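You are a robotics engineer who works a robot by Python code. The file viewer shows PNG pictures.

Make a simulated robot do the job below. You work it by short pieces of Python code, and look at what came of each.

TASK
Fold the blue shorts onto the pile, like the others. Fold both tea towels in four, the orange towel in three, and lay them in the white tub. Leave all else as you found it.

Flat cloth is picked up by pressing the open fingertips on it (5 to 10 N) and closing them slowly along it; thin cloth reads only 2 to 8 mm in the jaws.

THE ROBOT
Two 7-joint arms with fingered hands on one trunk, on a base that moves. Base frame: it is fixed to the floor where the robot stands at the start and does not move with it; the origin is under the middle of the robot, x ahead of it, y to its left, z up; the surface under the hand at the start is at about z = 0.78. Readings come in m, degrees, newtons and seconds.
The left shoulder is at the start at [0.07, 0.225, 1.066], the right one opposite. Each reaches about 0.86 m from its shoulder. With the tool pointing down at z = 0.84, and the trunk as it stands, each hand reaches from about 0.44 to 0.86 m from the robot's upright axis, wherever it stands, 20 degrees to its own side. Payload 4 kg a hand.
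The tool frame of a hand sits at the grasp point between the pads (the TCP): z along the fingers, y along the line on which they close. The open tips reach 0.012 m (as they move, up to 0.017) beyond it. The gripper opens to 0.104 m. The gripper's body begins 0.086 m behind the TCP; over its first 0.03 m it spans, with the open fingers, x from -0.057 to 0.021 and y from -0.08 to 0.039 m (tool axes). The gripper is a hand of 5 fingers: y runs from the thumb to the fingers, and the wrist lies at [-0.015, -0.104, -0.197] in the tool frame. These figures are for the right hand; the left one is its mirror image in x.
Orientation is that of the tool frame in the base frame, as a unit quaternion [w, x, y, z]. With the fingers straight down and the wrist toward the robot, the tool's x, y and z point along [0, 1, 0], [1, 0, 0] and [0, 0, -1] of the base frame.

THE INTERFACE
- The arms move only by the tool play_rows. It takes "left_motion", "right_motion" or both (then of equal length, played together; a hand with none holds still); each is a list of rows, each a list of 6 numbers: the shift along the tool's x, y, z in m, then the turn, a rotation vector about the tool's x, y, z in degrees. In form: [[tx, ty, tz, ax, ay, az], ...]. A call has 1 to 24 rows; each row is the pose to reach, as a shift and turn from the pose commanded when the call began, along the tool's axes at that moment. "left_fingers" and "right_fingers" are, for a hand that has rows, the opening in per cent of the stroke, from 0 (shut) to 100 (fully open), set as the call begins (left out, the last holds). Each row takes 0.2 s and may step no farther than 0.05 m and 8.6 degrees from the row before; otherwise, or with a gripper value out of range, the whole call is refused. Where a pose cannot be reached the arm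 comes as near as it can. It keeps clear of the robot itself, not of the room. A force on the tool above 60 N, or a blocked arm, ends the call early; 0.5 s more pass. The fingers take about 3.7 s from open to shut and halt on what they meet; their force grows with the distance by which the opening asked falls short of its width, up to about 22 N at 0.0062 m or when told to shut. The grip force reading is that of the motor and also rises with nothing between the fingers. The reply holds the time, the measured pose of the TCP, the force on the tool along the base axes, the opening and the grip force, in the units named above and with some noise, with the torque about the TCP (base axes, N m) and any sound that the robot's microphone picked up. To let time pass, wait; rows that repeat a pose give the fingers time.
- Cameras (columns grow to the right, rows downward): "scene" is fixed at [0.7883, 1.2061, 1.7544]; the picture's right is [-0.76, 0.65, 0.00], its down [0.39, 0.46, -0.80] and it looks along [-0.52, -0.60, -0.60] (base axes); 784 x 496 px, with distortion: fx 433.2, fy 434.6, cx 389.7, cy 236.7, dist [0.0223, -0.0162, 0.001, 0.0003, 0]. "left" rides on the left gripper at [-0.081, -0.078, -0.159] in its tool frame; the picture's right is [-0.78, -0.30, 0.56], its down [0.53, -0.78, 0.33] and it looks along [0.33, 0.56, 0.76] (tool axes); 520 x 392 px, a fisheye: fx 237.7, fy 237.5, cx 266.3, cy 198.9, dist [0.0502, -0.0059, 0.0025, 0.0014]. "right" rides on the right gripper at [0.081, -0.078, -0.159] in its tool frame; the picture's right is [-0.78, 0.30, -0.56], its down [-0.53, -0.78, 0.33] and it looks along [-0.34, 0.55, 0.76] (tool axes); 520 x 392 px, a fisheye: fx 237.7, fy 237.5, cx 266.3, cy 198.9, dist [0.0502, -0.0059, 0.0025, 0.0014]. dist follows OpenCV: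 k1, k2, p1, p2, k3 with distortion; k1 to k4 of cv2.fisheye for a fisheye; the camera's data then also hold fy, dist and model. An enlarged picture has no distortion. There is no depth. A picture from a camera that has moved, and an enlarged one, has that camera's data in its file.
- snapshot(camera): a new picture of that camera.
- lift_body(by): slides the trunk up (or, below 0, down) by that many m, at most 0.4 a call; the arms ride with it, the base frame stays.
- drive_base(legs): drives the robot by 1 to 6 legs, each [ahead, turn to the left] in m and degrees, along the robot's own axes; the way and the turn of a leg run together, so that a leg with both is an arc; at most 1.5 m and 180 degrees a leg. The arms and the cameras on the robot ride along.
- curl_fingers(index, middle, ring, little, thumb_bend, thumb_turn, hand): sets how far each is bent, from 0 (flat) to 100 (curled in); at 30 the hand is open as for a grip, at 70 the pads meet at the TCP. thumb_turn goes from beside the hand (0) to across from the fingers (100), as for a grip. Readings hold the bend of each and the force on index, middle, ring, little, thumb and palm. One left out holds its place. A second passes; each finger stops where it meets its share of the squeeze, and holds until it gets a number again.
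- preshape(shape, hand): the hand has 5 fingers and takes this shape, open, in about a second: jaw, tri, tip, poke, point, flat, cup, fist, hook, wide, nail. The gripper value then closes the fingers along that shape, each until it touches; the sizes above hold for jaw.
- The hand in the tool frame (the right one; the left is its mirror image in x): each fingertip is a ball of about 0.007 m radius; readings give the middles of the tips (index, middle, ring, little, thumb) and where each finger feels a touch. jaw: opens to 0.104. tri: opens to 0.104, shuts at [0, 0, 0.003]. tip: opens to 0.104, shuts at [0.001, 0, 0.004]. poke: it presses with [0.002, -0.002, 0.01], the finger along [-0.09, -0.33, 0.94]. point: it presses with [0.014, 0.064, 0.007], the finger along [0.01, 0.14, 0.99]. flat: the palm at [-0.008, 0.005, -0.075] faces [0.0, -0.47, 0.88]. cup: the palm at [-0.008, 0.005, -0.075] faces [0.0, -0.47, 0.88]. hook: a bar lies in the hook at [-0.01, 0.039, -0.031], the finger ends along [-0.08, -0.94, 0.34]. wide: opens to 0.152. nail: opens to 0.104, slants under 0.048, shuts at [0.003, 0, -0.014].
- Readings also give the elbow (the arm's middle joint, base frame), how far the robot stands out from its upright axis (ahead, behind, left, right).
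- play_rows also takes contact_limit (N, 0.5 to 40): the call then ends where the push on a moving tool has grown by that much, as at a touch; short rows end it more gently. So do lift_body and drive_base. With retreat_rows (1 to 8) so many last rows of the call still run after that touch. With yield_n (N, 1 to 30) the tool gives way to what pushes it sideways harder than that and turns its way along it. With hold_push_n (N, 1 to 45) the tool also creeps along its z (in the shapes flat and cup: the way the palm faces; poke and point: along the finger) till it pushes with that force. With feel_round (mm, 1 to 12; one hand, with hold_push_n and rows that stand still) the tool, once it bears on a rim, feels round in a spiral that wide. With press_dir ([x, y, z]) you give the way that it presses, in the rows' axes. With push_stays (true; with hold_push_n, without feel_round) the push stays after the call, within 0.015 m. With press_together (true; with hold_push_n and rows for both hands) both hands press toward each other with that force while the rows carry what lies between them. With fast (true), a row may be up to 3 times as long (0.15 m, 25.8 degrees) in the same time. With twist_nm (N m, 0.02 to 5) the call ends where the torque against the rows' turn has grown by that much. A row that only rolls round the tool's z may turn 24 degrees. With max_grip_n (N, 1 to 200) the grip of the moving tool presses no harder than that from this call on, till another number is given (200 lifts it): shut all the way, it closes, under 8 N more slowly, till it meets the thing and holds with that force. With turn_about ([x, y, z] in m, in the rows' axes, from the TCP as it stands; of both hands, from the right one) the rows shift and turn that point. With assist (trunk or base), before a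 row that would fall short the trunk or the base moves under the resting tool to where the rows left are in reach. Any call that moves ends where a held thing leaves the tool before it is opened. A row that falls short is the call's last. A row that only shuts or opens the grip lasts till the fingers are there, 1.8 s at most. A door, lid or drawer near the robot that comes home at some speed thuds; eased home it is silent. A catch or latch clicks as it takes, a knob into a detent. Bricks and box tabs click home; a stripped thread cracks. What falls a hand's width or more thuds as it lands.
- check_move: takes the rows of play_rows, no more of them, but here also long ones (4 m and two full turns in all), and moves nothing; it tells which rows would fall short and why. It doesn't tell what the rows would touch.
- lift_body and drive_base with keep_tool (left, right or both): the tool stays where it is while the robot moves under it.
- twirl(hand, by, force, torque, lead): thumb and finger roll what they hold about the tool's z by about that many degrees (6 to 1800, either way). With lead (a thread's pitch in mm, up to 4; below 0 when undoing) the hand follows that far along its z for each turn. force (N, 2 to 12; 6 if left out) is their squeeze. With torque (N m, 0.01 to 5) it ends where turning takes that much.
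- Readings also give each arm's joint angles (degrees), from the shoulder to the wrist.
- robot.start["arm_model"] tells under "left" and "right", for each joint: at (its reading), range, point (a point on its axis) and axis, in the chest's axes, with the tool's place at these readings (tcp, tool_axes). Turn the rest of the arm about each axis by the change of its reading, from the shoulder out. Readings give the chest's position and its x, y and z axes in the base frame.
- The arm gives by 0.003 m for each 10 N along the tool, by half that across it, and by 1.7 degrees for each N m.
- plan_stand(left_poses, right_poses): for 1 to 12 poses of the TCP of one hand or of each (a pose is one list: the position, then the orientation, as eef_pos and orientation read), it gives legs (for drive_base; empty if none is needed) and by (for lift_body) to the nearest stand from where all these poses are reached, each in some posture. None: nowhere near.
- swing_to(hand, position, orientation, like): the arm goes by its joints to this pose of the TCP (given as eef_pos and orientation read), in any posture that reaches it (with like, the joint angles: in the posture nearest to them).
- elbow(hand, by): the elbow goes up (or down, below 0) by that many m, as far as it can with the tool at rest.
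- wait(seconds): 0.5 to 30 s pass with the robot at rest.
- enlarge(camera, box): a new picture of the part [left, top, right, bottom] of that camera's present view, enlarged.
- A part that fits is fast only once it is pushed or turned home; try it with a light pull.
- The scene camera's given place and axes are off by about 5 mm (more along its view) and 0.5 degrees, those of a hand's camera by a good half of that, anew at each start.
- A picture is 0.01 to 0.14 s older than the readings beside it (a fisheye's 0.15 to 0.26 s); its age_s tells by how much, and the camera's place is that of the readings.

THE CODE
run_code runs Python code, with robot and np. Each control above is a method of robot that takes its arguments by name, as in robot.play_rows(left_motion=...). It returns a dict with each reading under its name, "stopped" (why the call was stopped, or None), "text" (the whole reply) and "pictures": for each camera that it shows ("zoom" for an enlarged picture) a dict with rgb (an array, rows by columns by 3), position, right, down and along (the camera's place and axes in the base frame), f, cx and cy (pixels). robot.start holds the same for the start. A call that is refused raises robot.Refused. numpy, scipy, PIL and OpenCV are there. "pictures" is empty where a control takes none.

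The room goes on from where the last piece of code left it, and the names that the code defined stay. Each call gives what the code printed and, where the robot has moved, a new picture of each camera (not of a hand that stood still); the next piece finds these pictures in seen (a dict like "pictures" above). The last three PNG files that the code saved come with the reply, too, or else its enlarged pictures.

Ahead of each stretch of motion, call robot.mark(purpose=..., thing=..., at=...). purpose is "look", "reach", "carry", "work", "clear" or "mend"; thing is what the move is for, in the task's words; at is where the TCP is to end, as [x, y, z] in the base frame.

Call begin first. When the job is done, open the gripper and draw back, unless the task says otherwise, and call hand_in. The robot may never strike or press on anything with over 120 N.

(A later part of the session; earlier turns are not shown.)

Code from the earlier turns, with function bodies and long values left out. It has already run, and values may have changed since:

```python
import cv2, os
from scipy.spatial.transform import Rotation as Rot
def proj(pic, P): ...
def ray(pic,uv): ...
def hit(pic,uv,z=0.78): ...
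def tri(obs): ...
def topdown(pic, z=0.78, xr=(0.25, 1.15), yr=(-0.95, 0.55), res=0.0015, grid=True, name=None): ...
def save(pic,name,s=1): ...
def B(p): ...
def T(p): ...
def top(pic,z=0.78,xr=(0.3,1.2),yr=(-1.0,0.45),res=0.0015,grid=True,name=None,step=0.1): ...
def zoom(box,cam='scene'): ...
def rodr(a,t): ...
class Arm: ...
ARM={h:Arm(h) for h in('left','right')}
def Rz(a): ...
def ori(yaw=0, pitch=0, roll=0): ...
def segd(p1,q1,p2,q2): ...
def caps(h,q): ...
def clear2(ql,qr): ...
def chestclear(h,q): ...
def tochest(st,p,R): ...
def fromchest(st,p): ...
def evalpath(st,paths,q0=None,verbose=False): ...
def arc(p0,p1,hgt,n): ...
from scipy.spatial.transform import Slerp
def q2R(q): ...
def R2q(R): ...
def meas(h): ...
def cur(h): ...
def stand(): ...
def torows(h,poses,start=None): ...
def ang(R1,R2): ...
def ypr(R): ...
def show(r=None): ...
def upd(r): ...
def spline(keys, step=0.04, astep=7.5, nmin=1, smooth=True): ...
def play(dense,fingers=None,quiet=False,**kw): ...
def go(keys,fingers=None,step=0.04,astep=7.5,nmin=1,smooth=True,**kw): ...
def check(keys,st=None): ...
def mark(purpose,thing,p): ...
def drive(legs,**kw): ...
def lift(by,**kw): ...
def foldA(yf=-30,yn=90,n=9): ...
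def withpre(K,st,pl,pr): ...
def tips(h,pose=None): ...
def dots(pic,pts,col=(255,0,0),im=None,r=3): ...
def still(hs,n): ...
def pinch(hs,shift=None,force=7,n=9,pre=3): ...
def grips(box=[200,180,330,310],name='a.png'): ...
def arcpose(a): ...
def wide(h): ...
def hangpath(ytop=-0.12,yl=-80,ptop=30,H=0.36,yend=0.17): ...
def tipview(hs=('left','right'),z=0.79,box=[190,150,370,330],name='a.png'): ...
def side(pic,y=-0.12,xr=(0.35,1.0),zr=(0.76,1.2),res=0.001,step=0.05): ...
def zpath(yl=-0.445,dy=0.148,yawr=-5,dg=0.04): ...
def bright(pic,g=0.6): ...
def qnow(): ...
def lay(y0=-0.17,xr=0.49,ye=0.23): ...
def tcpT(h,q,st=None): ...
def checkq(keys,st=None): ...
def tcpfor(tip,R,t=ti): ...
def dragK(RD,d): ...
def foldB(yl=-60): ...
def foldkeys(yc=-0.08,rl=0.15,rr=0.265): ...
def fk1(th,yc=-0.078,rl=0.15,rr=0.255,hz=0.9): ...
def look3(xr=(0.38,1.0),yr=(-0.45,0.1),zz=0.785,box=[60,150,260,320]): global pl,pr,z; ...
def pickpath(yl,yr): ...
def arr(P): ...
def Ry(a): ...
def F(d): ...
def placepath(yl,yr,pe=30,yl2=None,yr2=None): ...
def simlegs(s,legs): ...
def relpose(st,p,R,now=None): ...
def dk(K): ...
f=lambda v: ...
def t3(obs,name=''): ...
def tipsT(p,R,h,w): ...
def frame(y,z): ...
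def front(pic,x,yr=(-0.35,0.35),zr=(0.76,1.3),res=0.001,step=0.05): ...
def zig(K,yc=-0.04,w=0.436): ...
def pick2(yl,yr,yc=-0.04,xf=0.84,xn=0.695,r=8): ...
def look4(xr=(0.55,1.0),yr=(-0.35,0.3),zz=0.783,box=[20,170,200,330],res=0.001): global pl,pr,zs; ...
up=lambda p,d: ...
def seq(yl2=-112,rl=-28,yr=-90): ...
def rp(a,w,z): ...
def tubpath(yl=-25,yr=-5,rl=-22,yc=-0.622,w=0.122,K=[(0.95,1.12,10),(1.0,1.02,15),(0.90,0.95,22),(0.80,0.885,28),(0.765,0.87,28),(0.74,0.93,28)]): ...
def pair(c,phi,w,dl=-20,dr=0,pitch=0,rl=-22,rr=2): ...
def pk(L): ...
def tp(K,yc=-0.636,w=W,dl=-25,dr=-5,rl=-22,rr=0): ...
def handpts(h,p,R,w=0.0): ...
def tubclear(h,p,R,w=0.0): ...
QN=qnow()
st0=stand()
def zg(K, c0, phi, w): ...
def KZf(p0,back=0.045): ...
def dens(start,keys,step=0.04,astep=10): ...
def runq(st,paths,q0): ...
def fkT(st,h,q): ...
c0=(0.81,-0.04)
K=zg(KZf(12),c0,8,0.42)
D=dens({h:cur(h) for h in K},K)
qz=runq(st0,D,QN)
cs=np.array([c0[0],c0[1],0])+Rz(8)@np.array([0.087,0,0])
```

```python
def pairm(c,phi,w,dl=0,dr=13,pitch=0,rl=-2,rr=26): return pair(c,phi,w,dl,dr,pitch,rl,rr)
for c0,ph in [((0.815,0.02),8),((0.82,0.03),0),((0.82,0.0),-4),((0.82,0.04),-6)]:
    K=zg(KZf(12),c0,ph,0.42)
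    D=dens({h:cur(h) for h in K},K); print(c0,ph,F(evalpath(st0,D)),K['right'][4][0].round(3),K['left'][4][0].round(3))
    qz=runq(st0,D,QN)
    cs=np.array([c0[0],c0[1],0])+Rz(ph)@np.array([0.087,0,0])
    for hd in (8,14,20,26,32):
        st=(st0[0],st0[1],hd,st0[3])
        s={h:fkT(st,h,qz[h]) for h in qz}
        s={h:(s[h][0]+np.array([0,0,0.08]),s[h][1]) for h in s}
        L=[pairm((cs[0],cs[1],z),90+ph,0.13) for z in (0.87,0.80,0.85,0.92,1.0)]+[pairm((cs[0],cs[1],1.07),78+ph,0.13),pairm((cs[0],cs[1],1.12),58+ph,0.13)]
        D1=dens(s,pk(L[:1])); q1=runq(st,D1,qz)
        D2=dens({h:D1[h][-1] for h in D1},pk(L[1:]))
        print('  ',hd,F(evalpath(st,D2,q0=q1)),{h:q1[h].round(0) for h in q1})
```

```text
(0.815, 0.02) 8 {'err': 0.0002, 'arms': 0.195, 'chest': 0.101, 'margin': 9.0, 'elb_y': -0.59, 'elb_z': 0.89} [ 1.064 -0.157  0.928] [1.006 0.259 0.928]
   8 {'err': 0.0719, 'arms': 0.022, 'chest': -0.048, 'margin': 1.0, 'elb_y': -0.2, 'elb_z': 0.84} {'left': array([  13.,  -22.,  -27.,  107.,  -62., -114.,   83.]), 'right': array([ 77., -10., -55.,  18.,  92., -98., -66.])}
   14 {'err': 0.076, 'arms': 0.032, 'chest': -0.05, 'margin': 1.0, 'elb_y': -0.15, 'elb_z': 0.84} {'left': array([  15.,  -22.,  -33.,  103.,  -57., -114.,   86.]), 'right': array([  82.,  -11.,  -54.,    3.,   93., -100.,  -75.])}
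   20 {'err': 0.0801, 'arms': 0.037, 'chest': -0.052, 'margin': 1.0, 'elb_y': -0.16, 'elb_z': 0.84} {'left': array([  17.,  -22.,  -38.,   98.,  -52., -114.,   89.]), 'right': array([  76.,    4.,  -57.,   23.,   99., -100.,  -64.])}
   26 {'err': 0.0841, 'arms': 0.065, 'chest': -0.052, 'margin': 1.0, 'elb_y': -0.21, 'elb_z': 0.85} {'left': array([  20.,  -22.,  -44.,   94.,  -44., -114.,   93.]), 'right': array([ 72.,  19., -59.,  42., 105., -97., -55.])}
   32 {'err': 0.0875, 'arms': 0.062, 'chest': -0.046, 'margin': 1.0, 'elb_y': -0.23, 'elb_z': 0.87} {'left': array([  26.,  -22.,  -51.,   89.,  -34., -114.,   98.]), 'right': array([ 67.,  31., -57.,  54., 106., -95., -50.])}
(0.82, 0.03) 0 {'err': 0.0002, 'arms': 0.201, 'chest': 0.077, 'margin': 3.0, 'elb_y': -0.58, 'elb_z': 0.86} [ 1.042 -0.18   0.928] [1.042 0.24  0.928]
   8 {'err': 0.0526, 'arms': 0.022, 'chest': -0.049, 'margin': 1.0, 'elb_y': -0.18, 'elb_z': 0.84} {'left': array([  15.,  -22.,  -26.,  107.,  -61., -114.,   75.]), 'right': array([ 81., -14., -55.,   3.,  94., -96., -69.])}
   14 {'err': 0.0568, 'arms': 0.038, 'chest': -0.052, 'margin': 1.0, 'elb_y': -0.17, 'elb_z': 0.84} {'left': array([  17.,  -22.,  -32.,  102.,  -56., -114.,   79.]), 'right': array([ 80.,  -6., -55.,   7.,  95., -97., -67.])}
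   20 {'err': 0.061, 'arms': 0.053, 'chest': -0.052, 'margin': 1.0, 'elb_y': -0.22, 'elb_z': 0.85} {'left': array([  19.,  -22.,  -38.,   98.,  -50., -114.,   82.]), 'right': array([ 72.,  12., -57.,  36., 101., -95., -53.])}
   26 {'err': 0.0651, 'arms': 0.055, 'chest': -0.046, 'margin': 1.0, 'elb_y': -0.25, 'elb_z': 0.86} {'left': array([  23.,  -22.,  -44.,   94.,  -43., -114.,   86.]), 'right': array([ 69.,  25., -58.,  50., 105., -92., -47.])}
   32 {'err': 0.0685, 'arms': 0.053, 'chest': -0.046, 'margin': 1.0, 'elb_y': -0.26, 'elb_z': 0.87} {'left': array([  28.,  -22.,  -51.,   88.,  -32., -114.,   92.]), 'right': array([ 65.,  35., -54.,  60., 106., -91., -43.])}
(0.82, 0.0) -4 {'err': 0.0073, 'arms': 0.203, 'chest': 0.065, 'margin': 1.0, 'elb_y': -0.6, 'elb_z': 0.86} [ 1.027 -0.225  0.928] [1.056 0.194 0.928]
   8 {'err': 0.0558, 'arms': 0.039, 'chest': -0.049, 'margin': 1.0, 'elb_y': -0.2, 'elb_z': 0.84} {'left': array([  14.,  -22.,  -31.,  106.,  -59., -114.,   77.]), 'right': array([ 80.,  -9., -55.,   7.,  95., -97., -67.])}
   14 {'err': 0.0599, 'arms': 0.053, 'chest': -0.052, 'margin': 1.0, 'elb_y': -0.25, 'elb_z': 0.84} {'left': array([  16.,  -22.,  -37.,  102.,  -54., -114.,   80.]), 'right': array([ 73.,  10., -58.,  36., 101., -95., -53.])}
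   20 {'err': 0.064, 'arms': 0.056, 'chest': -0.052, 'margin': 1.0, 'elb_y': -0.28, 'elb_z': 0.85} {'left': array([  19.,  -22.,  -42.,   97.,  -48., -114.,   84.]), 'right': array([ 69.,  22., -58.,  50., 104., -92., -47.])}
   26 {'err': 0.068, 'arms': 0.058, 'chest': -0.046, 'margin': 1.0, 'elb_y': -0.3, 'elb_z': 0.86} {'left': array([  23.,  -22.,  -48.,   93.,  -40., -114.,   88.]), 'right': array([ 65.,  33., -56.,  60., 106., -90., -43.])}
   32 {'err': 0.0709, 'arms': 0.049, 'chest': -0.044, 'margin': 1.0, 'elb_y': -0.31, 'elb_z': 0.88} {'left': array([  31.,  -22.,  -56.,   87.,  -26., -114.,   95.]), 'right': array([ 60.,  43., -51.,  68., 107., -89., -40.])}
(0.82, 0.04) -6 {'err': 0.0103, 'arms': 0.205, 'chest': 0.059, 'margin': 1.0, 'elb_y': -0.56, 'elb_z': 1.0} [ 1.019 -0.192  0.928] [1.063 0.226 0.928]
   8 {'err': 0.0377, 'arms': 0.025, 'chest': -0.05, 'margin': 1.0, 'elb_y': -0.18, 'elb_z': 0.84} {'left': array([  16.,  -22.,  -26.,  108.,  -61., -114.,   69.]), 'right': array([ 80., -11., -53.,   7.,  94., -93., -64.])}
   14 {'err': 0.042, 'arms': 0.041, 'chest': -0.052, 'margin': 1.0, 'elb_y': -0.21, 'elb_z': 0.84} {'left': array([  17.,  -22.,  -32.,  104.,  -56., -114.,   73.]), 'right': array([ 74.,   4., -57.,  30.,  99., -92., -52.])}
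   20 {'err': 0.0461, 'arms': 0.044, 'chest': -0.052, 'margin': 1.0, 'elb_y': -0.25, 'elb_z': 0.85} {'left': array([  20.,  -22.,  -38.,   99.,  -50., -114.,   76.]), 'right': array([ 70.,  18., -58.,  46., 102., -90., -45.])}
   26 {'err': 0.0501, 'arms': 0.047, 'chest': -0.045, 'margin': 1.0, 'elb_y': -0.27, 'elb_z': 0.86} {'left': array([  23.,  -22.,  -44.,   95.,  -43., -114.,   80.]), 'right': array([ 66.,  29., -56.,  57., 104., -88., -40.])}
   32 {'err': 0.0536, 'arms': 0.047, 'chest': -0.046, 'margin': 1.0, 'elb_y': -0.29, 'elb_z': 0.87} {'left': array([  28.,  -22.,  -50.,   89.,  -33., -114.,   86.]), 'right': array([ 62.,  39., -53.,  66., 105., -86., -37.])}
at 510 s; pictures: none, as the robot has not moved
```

```python
def cat(*Ks):
    return {h:sum([K[h] for K in Ks],[]) for h in Ks[0]}
def rel(st,K): return {h:[relpose(st,p,R) for p,R in K[h]] for h in K}
for c0,ph,mir,hds in [((0.81,-0.04),8,0,(-6,-12,-18)),((0.815,0.02),8,1,(20,26,32)),((0.82,0.03),0,1,(14,20,26))]:
    K=zg([KZf(12)[i] for i in (0,4,9)]+[(0,0.90,20,10,20)],c0,ph,0.42)
    cs=np.array([c0[0],c0[1],0])+Rz(ph)@np.array([0.087,0,0])
    for hd in hds:
        st=(st0[0],st0[1],hd,st0[3])
        if mir: L=[pairm((cs[0],cs[1],z),90+ph,0.13) for z in (0.87,0.80,0.92,1.0)]
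        else: L=[pair((cs[0],cs[1],z),-90+ph,0.13,dl=-13,dr=0,rl=-26,rr=2) for z in (0.87,0.80,0.92,1.0)]
        print(c0,ph,hd,checkq(cat(K,rel(st,pk(L)))))
```

```text
(0.81, -0.04) 8 -6 (False, 'right hand would fall short: row 5 (row 5: joint 4 at its end (1 is at the shoulder); short by 0.296 m and 86.0 degrees; another posture of')
(0.81, -0.04) 8 -12 (False, 'right hand would fall short: row 5, 6, 7, 8 (row 5: joint 4 at its end (1 is at the shoulder); short by 0.34 m and 81.0 degrees; no clear p')
(0.81, -0.04) 8 -18 (False, 'right hand would fall short: row 5, 6, 7, 8 (row 5: joint 4 at its end (1 is at the shoulder); short by 0.384 m and 76.0 degrees; no clear ')
(0.815, 0.02) 8 20 (False, "left hand would fall short: row 5, 6, 7, 8 (row 5: the arm would meet the robot's body; short by 0.127 m and 38.0 degrees; another posture | right hand would fall short: row 6 (row 6: the arm is stretched; short by 0.029 m and 0.0 degrees; another posture of the arm reaches the l")
(0.815, 0.02) 8 26 (False, "left hand would fall short: row 5, 6, 7, 8 (row 5: the arm would meet the robot's body; short by 0.151 m and 37.0 degrees; another posture")
(0.815, 0.02) 8 32 (False, "left hand would fall short: row 5, 6, 7, 8 (row 5: the arm would meet the robot's body; short by 0.174 m and 35.0 degrees; no clear postur")
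(0.82, 0.03) 0 14 (False, 'right hand would fall short: row 4, 5, 6, 7 (row 4: joint 4 at its end (1 is at the shoulder); short by 0.039 m and 8.0 degrees; another po')
(0.82, 0.03) 0 20 (False, 'right hand would fall short: row 4 (row 4: joint 4 at its end (1 is at the shoulder); short by 0.039 m and 8.0 degrees; another posture of ')
(0.82, 0.03) 0 26 (False, 'right hand would fall short: row 4 (row 4: joint 4 at its end (1 is at the shoulder); short by 0.039 m and 8.0 degrees; another posture of ')
at 510 s; pictures: scene
```

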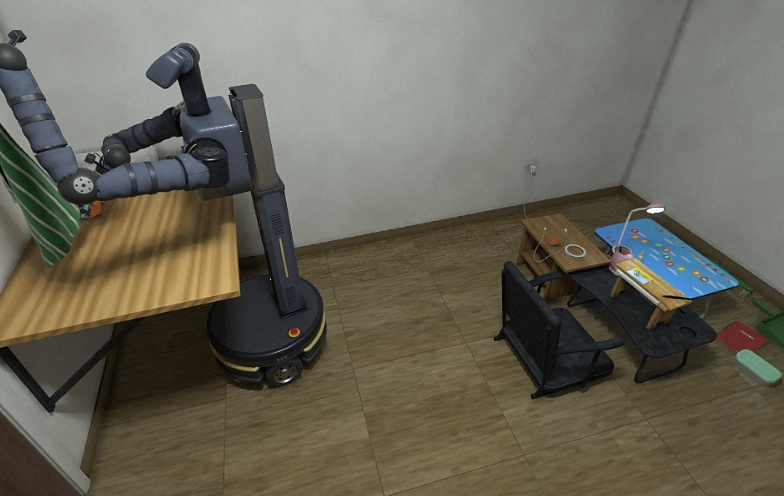

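```python
def short(t):
    import re
    return ' | '.join(re.sub(r' hand would fall short','',x)[:75] for x in t.split(' | '))
def second(cs,ph,zs=(0.87,0.80,0.92,1.0),lean='left'):
    if lean=='left': return [pair((cs[0],cs[1],z),90+ph,0.125,dl=-13,dr=0,rl=-26,rr=2) for z in zs]
    return [pairm((cs[0],cs[1],z),90+ph,0.125) for z in zs]
for c0,ph in [((0.82,0.03),0),((0.82,0.04),4)]:
    K=zg([KZf(12)[i] for i in (0,4,9)],c0,ph,0.42)
    for hd in (20,26,32):
      for lean in ('left','right'):
        res=[]
        for dd in ((0,0),(0.02,0),(-0.02,0),(0,0.02),(0,-0.02)):
            cs=np.array([c0[0]+dd[0],c0[1]+dd[1],0])+Rz(ph)@np.array([0.087,0,0])
            st=(st0[0],st0[1],hd,st0[3])
            mid=[pair((0.384+0.53*np.cos(np.radians(hd)),-0.1+0.53*np.sin(np.radians(hd)),0.90),hd+25,0.26,dl=-10,dr=10,pitch=15,rl=-15,rr=15)]
            ok,t=checkq(cat(K,rel(st,pk(mid+second(cs,ph,lean=lean)))))
            res.append('ok' if ok else short(t))
        print(c0,ph,hd,lean,res)
```

```text
(0.82, 0.03) 0 20 left ["left: row 5, 6, 7, 8 (row 5: the arm would meet the robot's body; short by ", "left: row 5, 7, 8 (row 5: the arm would meet the robot's body; short by 0.0", "left: row 5, 6, 7, 8 (row 5: the arm would meet the robot's body; short by ", "left: row 5, 7, 8 (row 5: the arm would meet the robot's body; short by 0.0", "left: row 5, 6, 7, 8 (row 5: the arm would meet the robot's body; short by "]
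(0.82, 0.03) 0 20 right ["left: row 5, 6, 7, 8 (row 5: the arm would meet the robot's body; short by ", "left: row 5, 6, 7, 8 (row 5: the arm would meet the robot's body; short by  | right: row 6 (row 6: the arm is stretched; short by 0.036 m and 0.0 degrees", "left: row 5, 6, 7, 8 (row 5: the arm would meet the robot's body; short by ", "left: row 5, 6, 7, 8 (row 5: the arm would meet the robot's body; short by ", "left: row 5, 6, 7, 8 (row 5: the arm would meet the robot's body; short by "]
(0.82, 0.03) 0 26 left ["left: row 5, 6, 7, 8 (row 5: the arm would meet the robot's body; short by ", "left: row 5, 6, 7, 8 (row 5: the arm would meet the robot's body; short by ", "left: row 5, 6, 7, 8 (row 5: the arm would meet the robot's body; short by ", "left: row 5, 7, 8 (row 5: the arm would meet the robot's body; short by 0.0", "left: row 5, 6, 7, 8 (row 5: the arm would meet the robot's body; short by "]
(0.82, 0.03) 0 26 right ["left: row 5, 6, 7, 8 (row 5: the arm would meet the robot's body; short by ", "left: row 5, 6, 7, 8 (row 5: the arm would meet the robot's body; short by ", "left: row 5, 6, 7, 8 (row 5: the arm would meet the robot's body; short by ", "left: row 5, 6, 7, 8 (row 5: the arm would meet the robot's body; short by ", "left: row 5, 6, 7, 8 (row 5: the arm would meet the robot's body; short by "]
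(0.82, 0.03) 0 32 left ["left: row 5, 6, 7, 8 (row 5: the arm would meet the robot's body; short by ", "left: row 5, 6 (row 5: the arm would meet the robot's body; short by 0.055 ", "left: row 5, 6, 7, 8 (row 5: the arm would meet the robot's body; short by ", "left: row 5, 7, 8 (row 5: the arm would meet the robot's body; short by 0.0", "left: row 5, 6, 7, 8 (row 5: the arm would meet the robot's body; short by "]
(0.82, 0.03) 0 32 right ["left: row 5, 6, 7, 8 (row 5: the arm would meet the robot's body; short by ", "left: row 5, 6, 7, 8 (row 5: the arm would meet the robot's body; short by ", "left: row 5, 6, 7, 8 (row 5: the arm would meet the robot's body; short by ", "left: row 5, 6, 7, 8 (row 5: the arm would meet the robot's body; short by ", "left: row 5, 6, 7, 8 (row 5: the arm would meet the robot's body; short by "]
(0.82, 0.04) 4 20 left ["left: row 5, 6, 7, 8 (row 5: the arm would meet the robot's body; short by ", "left: row 5, 6, 7, 8 (row 5: the arm would meet the robot's body; short by ", "left: row 5, 6, 7, 8 (row 5: the arm would meet the robot's body; short by ", "left: row 5, 6, 7, 8 (row 5: the arm would meet the robot's body; short by ", "left: row 5, 6, 7, 8 (row 5: the arm would meet the robot's body; short by "]
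(0.82, 0.04) 4 20 right ["left: row 5, 6, 7, 8 (row 5: the arm would meet the robot's body; short by  | right: row 6 (row 6: joint 4 at its end (1 is at the shoulder); short by 0.", "left: row 5, 6, 7, 8 (row 5: the arm would meet the robot's body; short by  | right: row 5, 6, 7, 8 (row 5: the arm is stretched; short by 0.004 m and 3.", "left: row 5, 6, 7, 8 (row 5: the arm would meet the robot's body; short by ", "left: row 5, 6, 7, 8 (row 5: the arm would meet the robot's body; short by  | right: row 6, 7 (row 6: joint 4 at its end (1 is at the shoulder); short by", "left: row 5, 6, 7, 8 (row 5: the arm would meet the robot's body; short by "]
(0.82, 0.04) 4 26 left ["left: row 5, 6, 7, 8 (row 5: the arm would meet the robot's body; short by ", "left: row 5, 6, 7, 8 (row 5: the arm would meet the robot's body; short by ", "left: row 5, 6, 7, 8 (row 5: the arm would meet the robot's body; short by ", "left: row 5, 6, 7, 8 (row 5: the arm would meet the robot's body; short by ", "left: row 5, 6, 7, 8 (row 5: the arm would meet the robot's body; short by "]
(0.82, 0.04) 4 26 right ["left: row 5, 6, 7, 8 (row 5: the arm would meet the robot's body; short by ", "left: row 5, 6, 7, 8 (row 5: the arm would meet the robot's body; short by ", "left: row 5, 6, 7, 8 (row 5: the arm would meet the robot's body; short by ", "left: row 5, 6, 7, 8 (row 5: the arm would meet the robot's body; short by ", "left: row 5, 6, 7, 8 (row 5: the arm would meet the robot's body; short by "]
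(0.82, 0.04) 4 32 left ["left: row 5, 6, 7, 8 (row 5: the arm would meet the robot's body; short by ", "left: row 5, 6, 7, 8 (row 5: the arm would meet the robot's body; short by ", "left: row 5, 6, 7, 8 (row 5: the arm would meet the robot's body; short by ", "left: row 5, 6, 7, 8 (row 5: the arm would meet the robot's body; short by ", "left: row 5, 6, 7, 8 (row 5: the arm would meet the robot's body; short by "]
(0.82, 0.04) 4 32 right ["left: row 5, 6, 7, 8 (row 5: the arm would meet the robot's body; short by ", "left: row 5, 6, 7, 8 (row 5: the arm would meet the robot's body; short by ", "left: row 5, 6, 7, 8 (row 5: the arm would meet the robot's body; short by ", "left: row 5, 6, 7, 8 (row 5: the arm would meet the robot's body; short by ", "left: row 5, 6, 7, 8 (row 5: the arm would meet the robot's body; short by "]
at 510 s; pictures: scene
```

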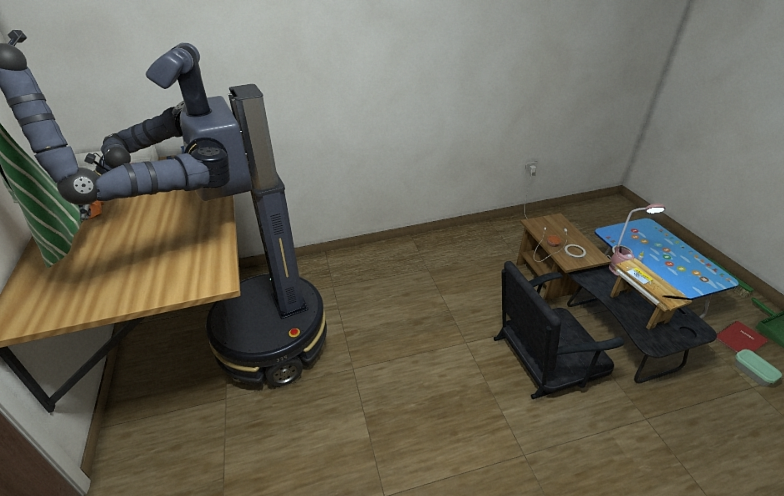

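```python
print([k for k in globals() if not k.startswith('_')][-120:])
K=zg([KZf(12)[i] for i in (0,4,9)],(0.81,-0.04),8,0.42)
hd=st0[2]
def S(x,y,z): return np.array([st0[0],st0[1],0])+Rz(hd)@np.array([x,y,z])
for ry in (-60,-68,-76):
  for nx in (0.43,0.46,0.49):
    res=[]
    for ny in (-0.06,0,0.05,0.09,0.13):
        c=S(nx,ny,0)+Rz(hd+ry)@np.array([0,0.0625,0])
        mid=[pair(S(0.53,0.02,0.90),hd-25,0.26,dl=-10,dr=10,pitch=15,rl=-15,rr=15)]
        L=[pair((c[0],c[1],z),hd+ry,0.125,dl=-13,dr=0,rl=-26,rr=2) for z in (0.87,0.80,0.92,1.0)]
        ok,t=checkq(cat(K,pk(mid+L))); res.append('ok' if ok else short(t)[:26])
    print(ry,nx,res)
```

```text
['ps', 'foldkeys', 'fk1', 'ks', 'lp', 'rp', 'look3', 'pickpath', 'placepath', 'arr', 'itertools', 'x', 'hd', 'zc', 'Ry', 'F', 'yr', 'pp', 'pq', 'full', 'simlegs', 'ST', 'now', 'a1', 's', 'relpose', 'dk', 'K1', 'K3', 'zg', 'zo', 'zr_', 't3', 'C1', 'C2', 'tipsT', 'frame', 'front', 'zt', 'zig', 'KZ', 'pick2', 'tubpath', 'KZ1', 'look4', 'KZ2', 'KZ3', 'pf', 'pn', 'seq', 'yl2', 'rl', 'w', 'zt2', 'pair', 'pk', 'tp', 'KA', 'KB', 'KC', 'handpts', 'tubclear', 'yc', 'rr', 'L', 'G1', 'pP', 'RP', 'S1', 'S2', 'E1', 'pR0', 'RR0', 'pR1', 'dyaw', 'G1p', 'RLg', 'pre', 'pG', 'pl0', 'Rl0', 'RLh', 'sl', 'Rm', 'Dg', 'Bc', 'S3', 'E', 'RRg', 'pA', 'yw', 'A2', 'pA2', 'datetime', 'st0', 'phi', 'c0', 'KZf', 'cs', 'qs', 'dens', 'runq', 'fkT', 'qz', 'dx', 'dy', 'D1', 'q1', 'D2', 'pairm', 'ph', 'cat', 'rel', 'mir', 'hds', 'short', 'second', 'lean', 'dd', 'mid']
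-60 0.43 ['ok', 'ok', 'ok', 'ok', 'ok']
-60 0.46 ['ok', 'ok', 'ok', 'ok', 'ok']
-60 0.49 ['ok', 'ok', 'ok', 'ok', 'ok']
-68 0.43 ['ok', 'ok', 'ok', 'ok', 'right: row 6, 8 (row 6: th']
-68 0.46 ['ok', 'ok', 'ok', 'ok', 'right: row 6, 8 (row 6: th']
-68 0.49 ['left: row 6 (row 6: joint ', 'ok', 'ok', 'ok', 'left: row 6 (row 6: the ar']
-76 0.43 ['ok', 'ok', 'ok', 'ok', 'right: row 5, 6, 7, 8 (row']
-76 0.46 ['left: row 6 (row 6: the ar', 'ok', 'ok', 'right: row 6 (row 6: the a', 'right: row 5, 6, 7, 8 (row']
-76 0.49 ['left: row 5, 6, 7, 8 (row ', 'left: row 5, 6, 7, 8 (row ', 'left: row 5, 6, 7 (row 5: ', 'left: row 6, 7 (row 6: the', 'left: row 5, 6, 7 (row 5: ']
at 510 s; pictures: scene
```

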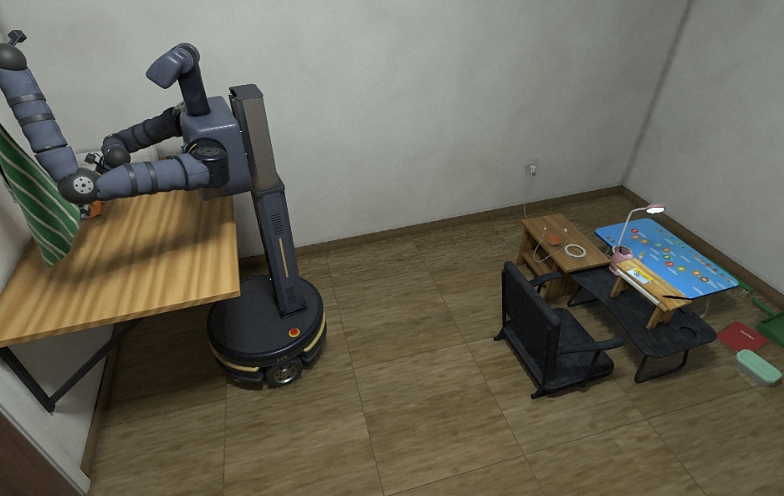

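```python
PH=15; C0=(0.805,-0.055)
K=zg(KZf(10),C0,PH,0.42); D=dens({h:cur(h) for h in K},K); print(F(evalpath(st0,D)))
lev=zg([(0.04,1.19,18,8,20)],C0,PH,0.395)
pl0,Rl0=cur('left'); pr0,Rr0=cur('right')
pl1,Rl1=lev['left'][0]; pr1,Rr1=lev['right'][0]
m0=(pl0+pr0)/2; m1=(pl1+pr1)/2; d0=pl0-pr0; d1=pl1-pr1
print(np.linalg.norm(d0),pl1.round(3),pr1.round(3))
keys={'left':[],'right':[]}
for t in (0.25,0.5,0.75,1.0):
    d=d0/np.linalg.norm(d0)*(1-t)+d1/np.linalg.norm(d1)*t; d/=np.linalg.norm(d)
    Lr=0.395 if t==1 else 0.385
    m=m0*(1-t)+m1*t+np.array([0,0,0.02*np.sin(np.pi*t)])
    keys['left'].append((m+d*Lr/2,Slerp([0,1],Rot.from_matrix([Rl0,Rl1]))(t).as_matrix()))
    keys['right'].append((m-d*Lr/2,Slerp([0,1],Rot.from_matrix([Rr0,Rr1]))(t).as_matrix()))
D=spline(keys,0.025,6)
print(len(D['left']),F(evalpath(st0,D)), [round(np.linalg.norm(a[0]-b[0]),3) for a,b in zip(D['left'],D['right'])])
ok,t=checkq(D); print(ok,t)
if ok:
    mark('work','green tea towel',pr1)
    play(D)
    zs=zoom([0,90,220,330]); save(zs,'c.png',1.2)
```

```text
{'err': 0.0002, 'arms': 0.187, 'chest': 0.065, 'margin': 2.0, 'elb_y': -0.62, 'elb_z': 0.92}
0.4220311939695084 [0.793 0.146 1.19 ] [ 0.895 -0.235  1.19 ]
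15 {'err': 0.0002, 'arms': 0.229, 'chest': 0.095, 'margin': 7.0, 'elb_y': -0.59, 'elb_z': 0.98} [np.float64(0.409), np.float64(0.398), np.float64(0.389), np.float64(0.384), np.float64(0.381), np.float64(0.382), np.float64(0.384), np.float64(0.385), np.float64(0.384), np.float64(0.384), np.float64(0.384), np.float64(0.385), np.float64(0.387), np.float64(0.39), np.float64(0.395)]
True 
left p [0.7931 0.1468 1.1888] ypr [  6.9  18.  -19.8] F [ 1.6  1.2 -1.3] w 0.0 gf 21.8 ff [0.0, 0.0, 0.0, 0.1, 0.0, 0.0] q [78, 53, -24, 132, 75, -100, 66] elb [0.59 0.42 1.1 ]
right p [ 0.8955 -0.2357  1.1896] ypr [22.9 17.9 20.1] F [ 0.9  0.1 -0.2] w 0.0 gf 21.7 ff [0.0, 0.1, 0.1, 0.0, 0.1, 0.1] q [92, 68, -50, 118, 91, -71, 43] elb [ 0.66 -0.59  1.14]
stand [ 0.384 -0.1    8.019  1.126] t 513.8
at 514 s; pictures: scene, right, left, c.png
```

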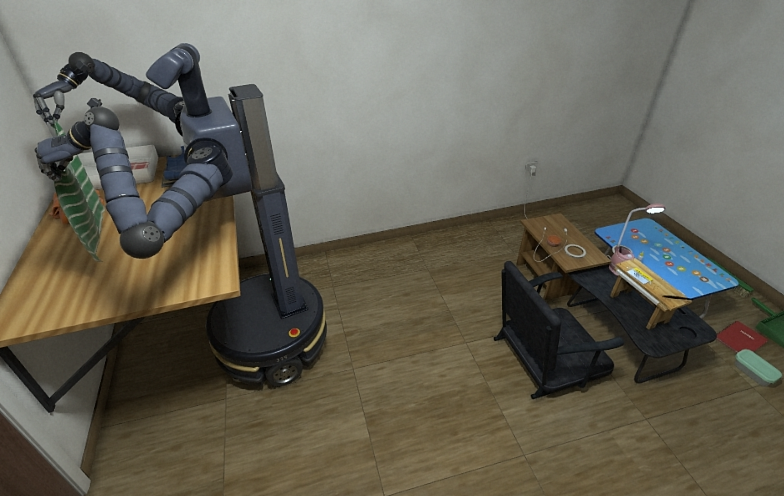

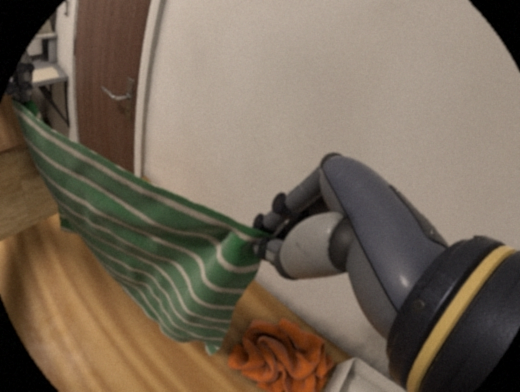

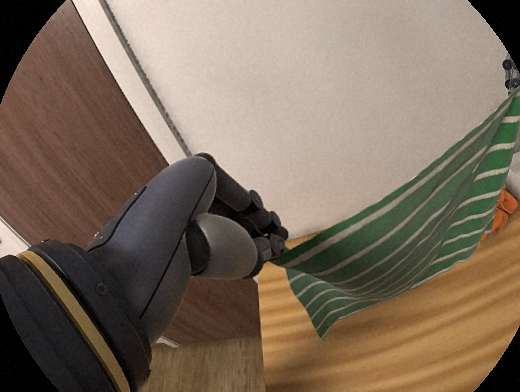

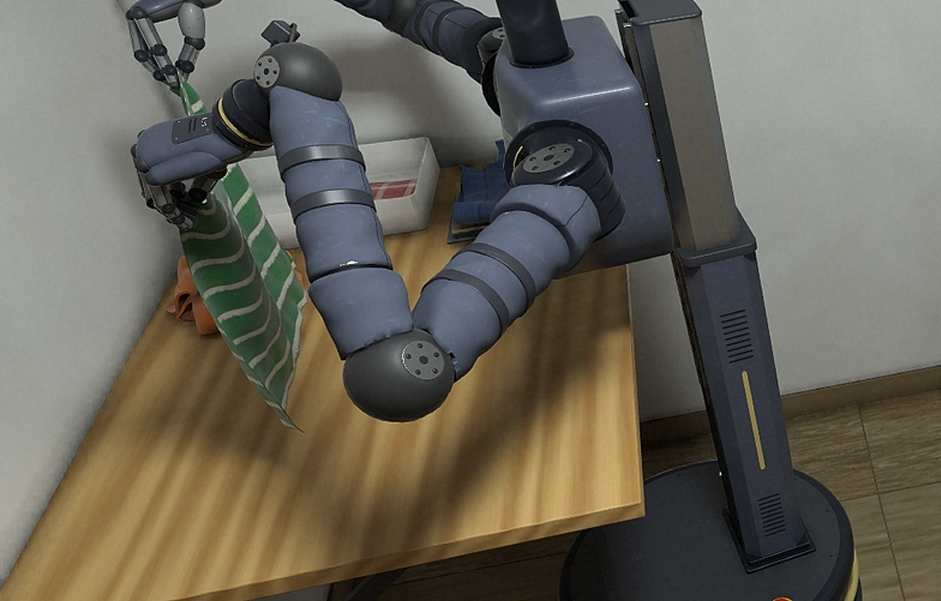

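```python
def plane(pic,c,phi,ur=(-0.3,0.3),zr=(0.76,1.25),res=0.001,step=0.05):
    us=np.arange(ur[1],ur[0],-res); zs_=np.arange(zr[1],zr[0],-res)
    Z,U=np.meshgrid(zs_,us,indexing='ij'); d=Rz(phi)@np.array([0,1,0])
    P=B(np.stack([c[0]+U*d[0],c[1]+U*d[1],Z],-1))
    uv=proj(pic,P).astype(np.float32); im=cv2.remap(np.ascontiguousarray(pic['rgb']),uv[...,0],uv[...,1],cv2.INTER_CUBIC)
    ov=im.copy(); tx=[]
    for zz in np.arange(np.ceil(zr[0]/step)*step,zr[1],step):
        r=int(round((zr[1]-zz)/res)); cv2.line(ov,(0,r),(im.shape[1],r),(255,255,0),1); tx.append(('%.2f'%zz,(2,r-2)))
    for y in np.arange(np.ceil(ur[0]/step)*step,ur[1],step):
        cc=int(round((ur[1]-y)/res)); cv2.line(ov,(cc,0),(cc,im.shape[0]),(255,255,0),1); tx.append(('%.2f'%y,(cc+2,12)))
    im=cv2.addWeighted(im,0.75,ov,0.25,0)
    for t,p in tx:
        cv2.putText(im,t,p,0,0.4,(0,0,0),3); cv2.putText(im,t,p,0,0.4,(255,255,255),1)
    return im
pl=robot.snapshot(camera='left')['pictures']['left']; pr=robot.snapshot(camera='right')['pictures']['right']
c=(cur('left')[0]+cur('right')[0])/2
save(np.hstack([plane(pl,c,PH),plane(pr,c,PH)]),'a.png',1.3)
save(np.hstack([pl['rgb'],pr['rgb']]),'b.png',1.5)
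zs=zoom([20,100,140,280]); save(zs,'c.png',1)
```

```text
at 515 s; pictures: a.png, b.png, c.png
```

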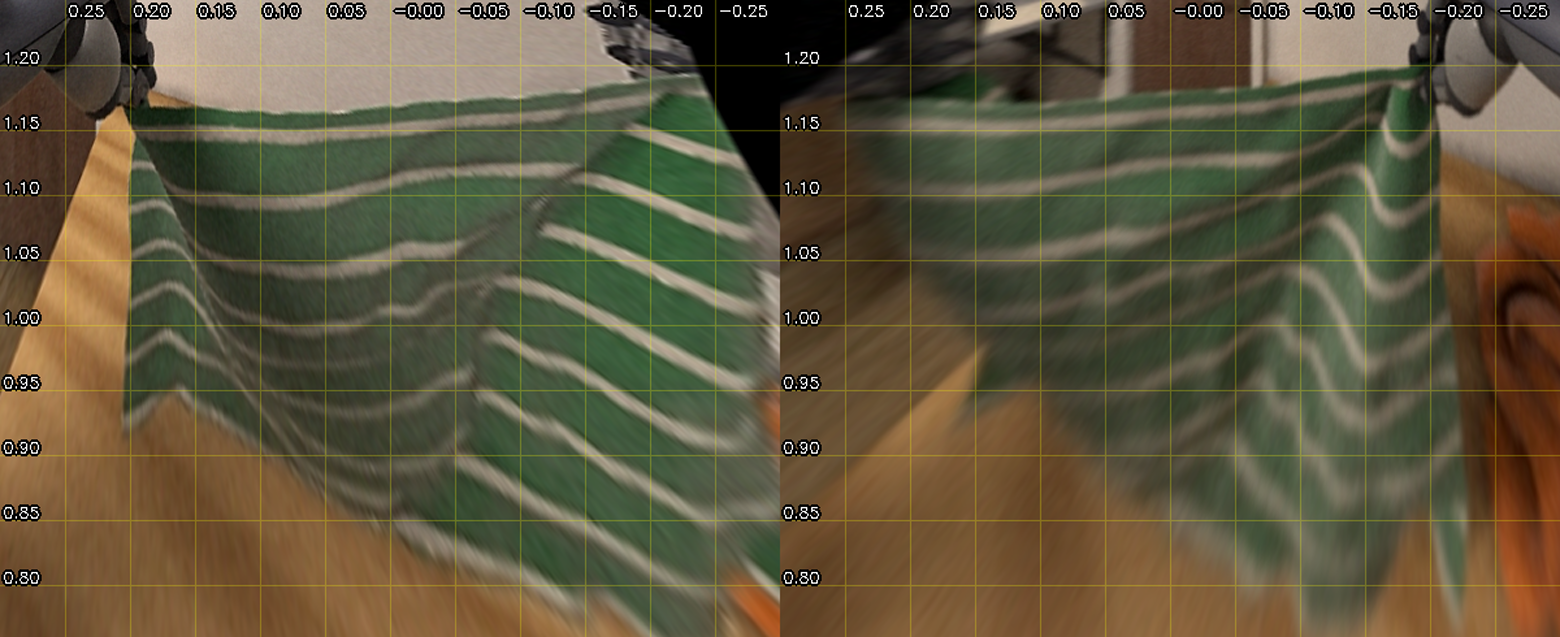

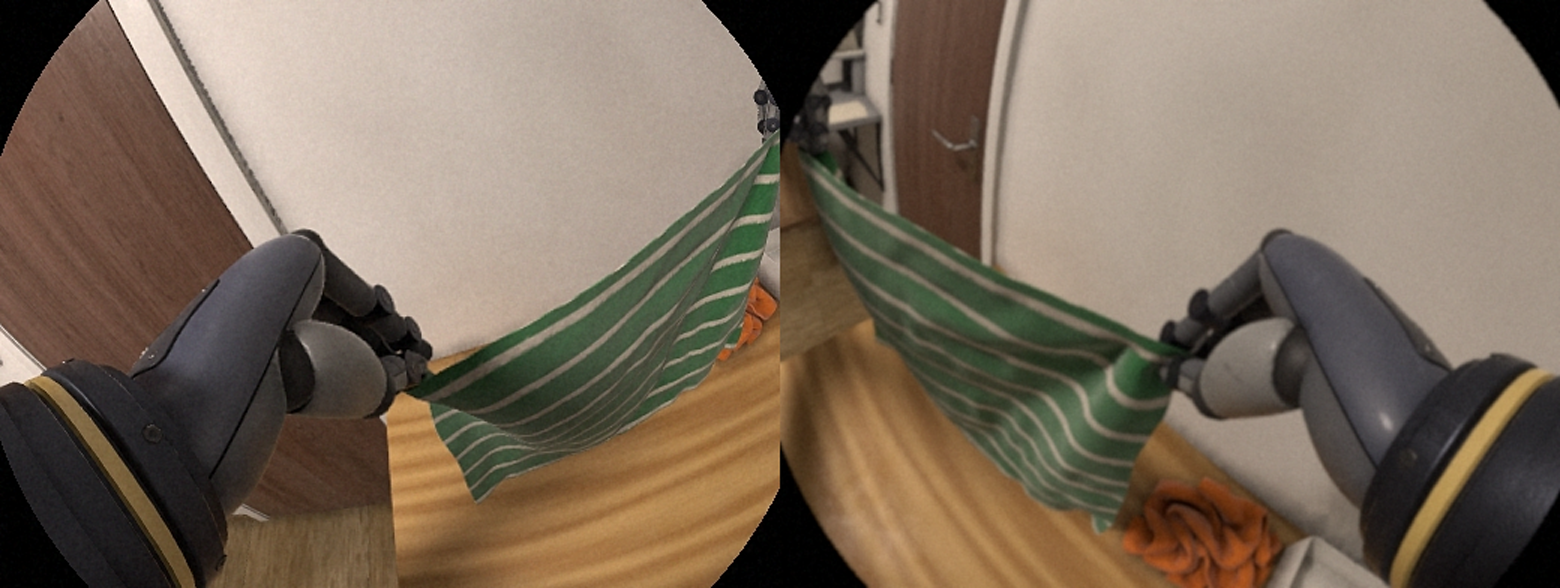

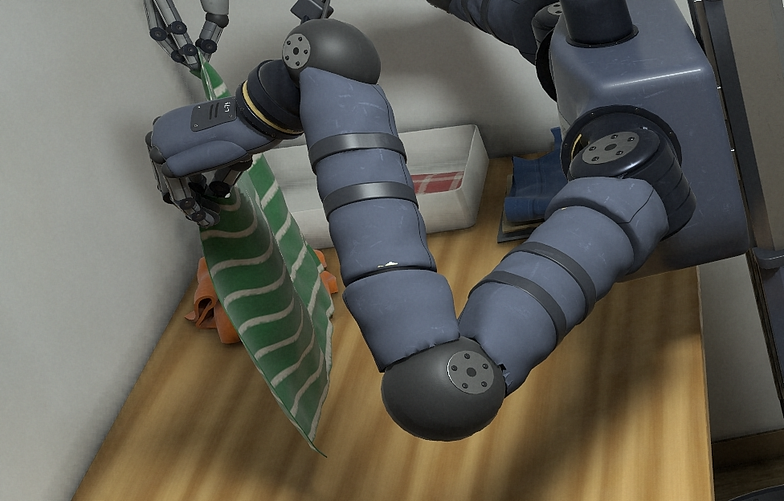

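```python
import time; time.sleep(2)
pl=robot.snapshot(camera='left')['pictures']['left']; pr=robot.snapshot(camera='right')['pictures']['right']
zl=zoom([240,200,520,392],'left'); zr=zoom([0,150,300,392],'right')
save(zl,'a.png',1.5); save(zr,'b.png',1.5)
zs=zoom([20,150,170,290]); save(zs,'c.png',1)
```

```text
at 515 s; pictures: a.png, b.png, c.png
```

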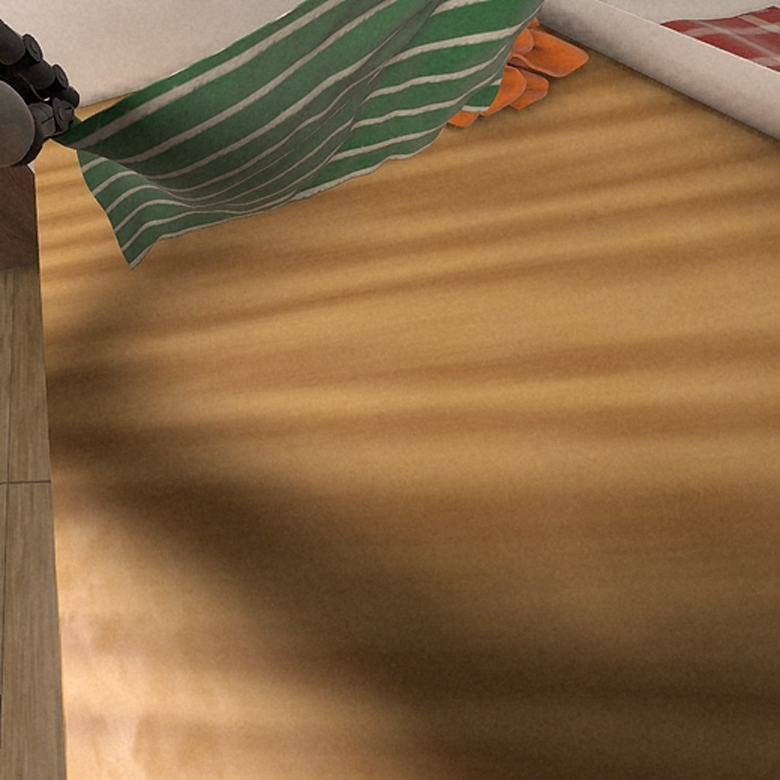

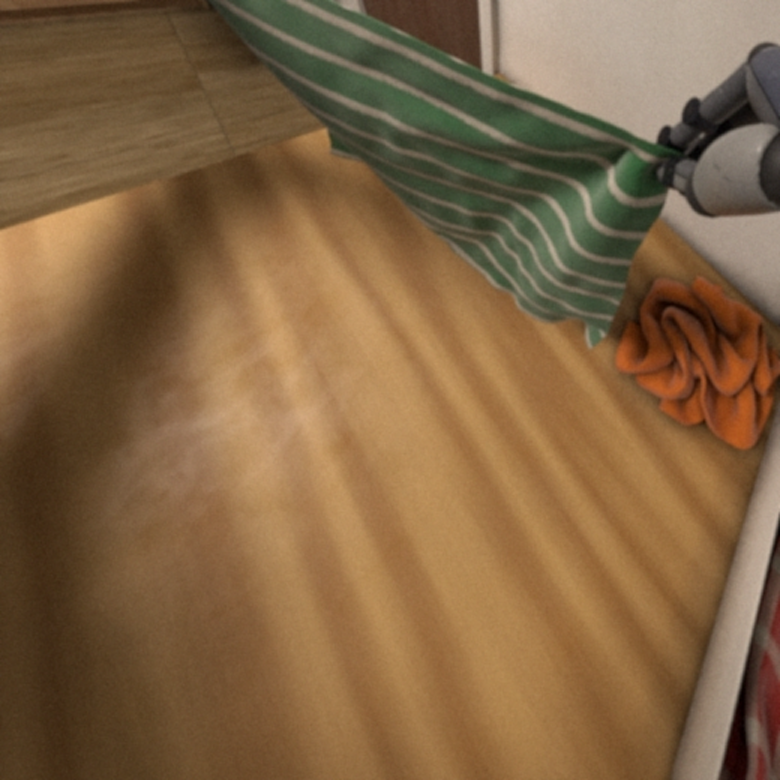

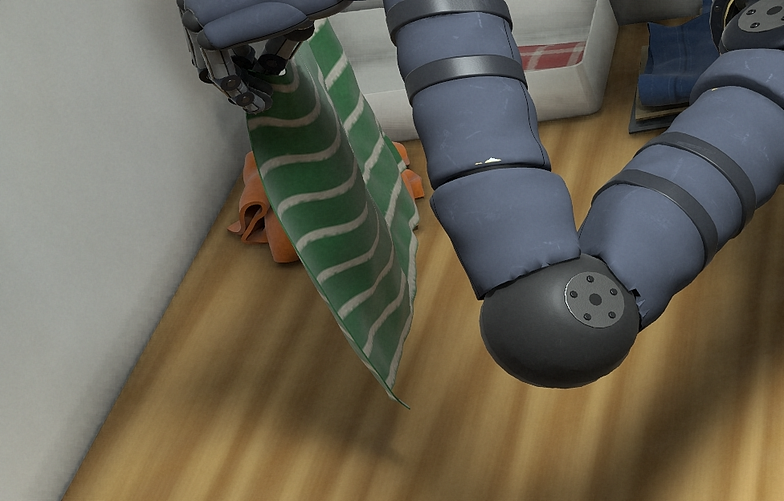

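```python
t3([(zl,(132,268),1.5),(zr,(331,152),1.5),(zs,(410,409),1)],'left bottom')
t3([(zl,(486,112),1.5),(zr,(593,347),1.5)],'right bottom')
t3([(zl,(160,240),1.5),(zr,(360,160),1.5)],'near left')
print(cur('left')[0],cur('right')[0])
```

```text
left bottom [0.8031 0.1581 0.8743] [0.0016 0.004  0.003 ]
right bottom [ 0.8723 -0.2646  0.886 ] [0.0042 0.0042]
near left [0.8208 0.1164 0.8886] [0.0017 0.0017]
[0.7925 0.1461 1.19  ] [ 0.8948 -0.2354  1.19  ]
at 515 s; pictures: none, as the robot has not moved
```

```python
WG=0.403
KG1=[(0.0,1.165,14,8,20),(-0.04,1.125,11,8,20),(0.0,1.09,14,8,20),(0.092,1.01,26,8,20),(0.203,0.911,34,8,20)]
K=zg(KG1,C0,PH,WG); K['left']=[(p+np.array([0,0,0.007]),R) for p,R in K['left']]
QN=qnow(); D=spline(K,0.02,6); n=len(D['left']); print(n,F(evalpath(st0,D)))
ok,t=checkq({h:D[h][::2] for h in D}); print(ok,t)
if ok:
    mark('work','green tea towel',K['right'][-1][0])
    play(D)
    look4((0.65,1.12),(-0.35,0.3))
```

```text
22 {'err': 0.016, 'arms': 0.335, 'chest': 0.097, 'margin': 1.0, 'elb_y': -0.63, 'elb_z': 1.13}
False left hand would fall short: row 3, 4, 5, 6, 7, 8 (row 3: joint 4 at its end (1 is at the shoulder); short by 0.006 m and 0.0 degrees; anot
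at 515 s; pictures: scene
```

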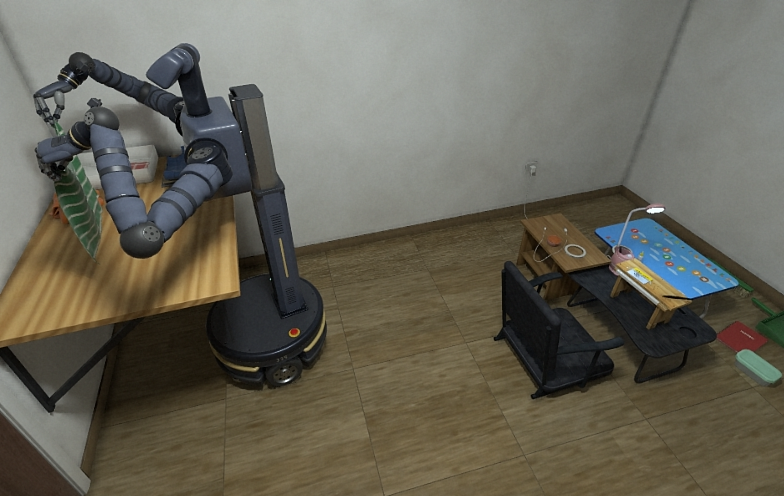

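```python
C0=(0.82,-0.051)
KG1=[(-0.005,1.165,10,8,20),(-0.035,1.125,5,8,20),(0.0,1.09,8,8,20),(0.092,1.01,20,8,20),(0.203,0.911,34,8,20)]
K=zg(KG1,C0,PH,WG); K['left']=[(p+np.array([0,0,0.007]),R) for p,R in K['left']]
QN=qnow(); D=spline(K,0.02,6); n=len(D['left']); print(n,F(evalpath(st0,D)))
ok,t=checkq(D) if n<=24 else checkq({h:D[h][::2] for h in D}); print(ok,t)
if ok:
    mark('work','green tea towel',K['right'][-1][0])
    play(D)
    look4((0.65,1.12),(-0.35,0.3))
```

```text
21 {'err': 0.0002, 'arms': 0.331, 'chest': 0.12, 'margin': 4.0, 'elb_y': -0.61, 'elb_z': 0.99}
True 
left p [0.9637 0.1966 0.9169] ypr [  6.8  33.9 -20. ] F [ 3.   0.8 -0.6] w 0.0 gf 22.4 ff [0.0, 0.0, 0.1, 0.1, 0.0, 0.0] q [31, 55, -38, 113, 21, -35, 60] elb [0.5  0.41 0.96]
right p [ 1.0681 -0.193   0.91  ] ypr [23.1 33.8 20. ] F [0.5 1.1 0.8] w 0.0 gf 21.3 ff [0.0, 0.1, 0.1, 0.0, 0.1, 0.0] q [56, 55, -65, 95, 53, -15, 36] elb [ 0.69 -0.54  1.02]
stand [ 0.383 -0.1    8.019  1.127] t 520.2
at 520 s; pictures: scene, right, left, c.png, a.png
```

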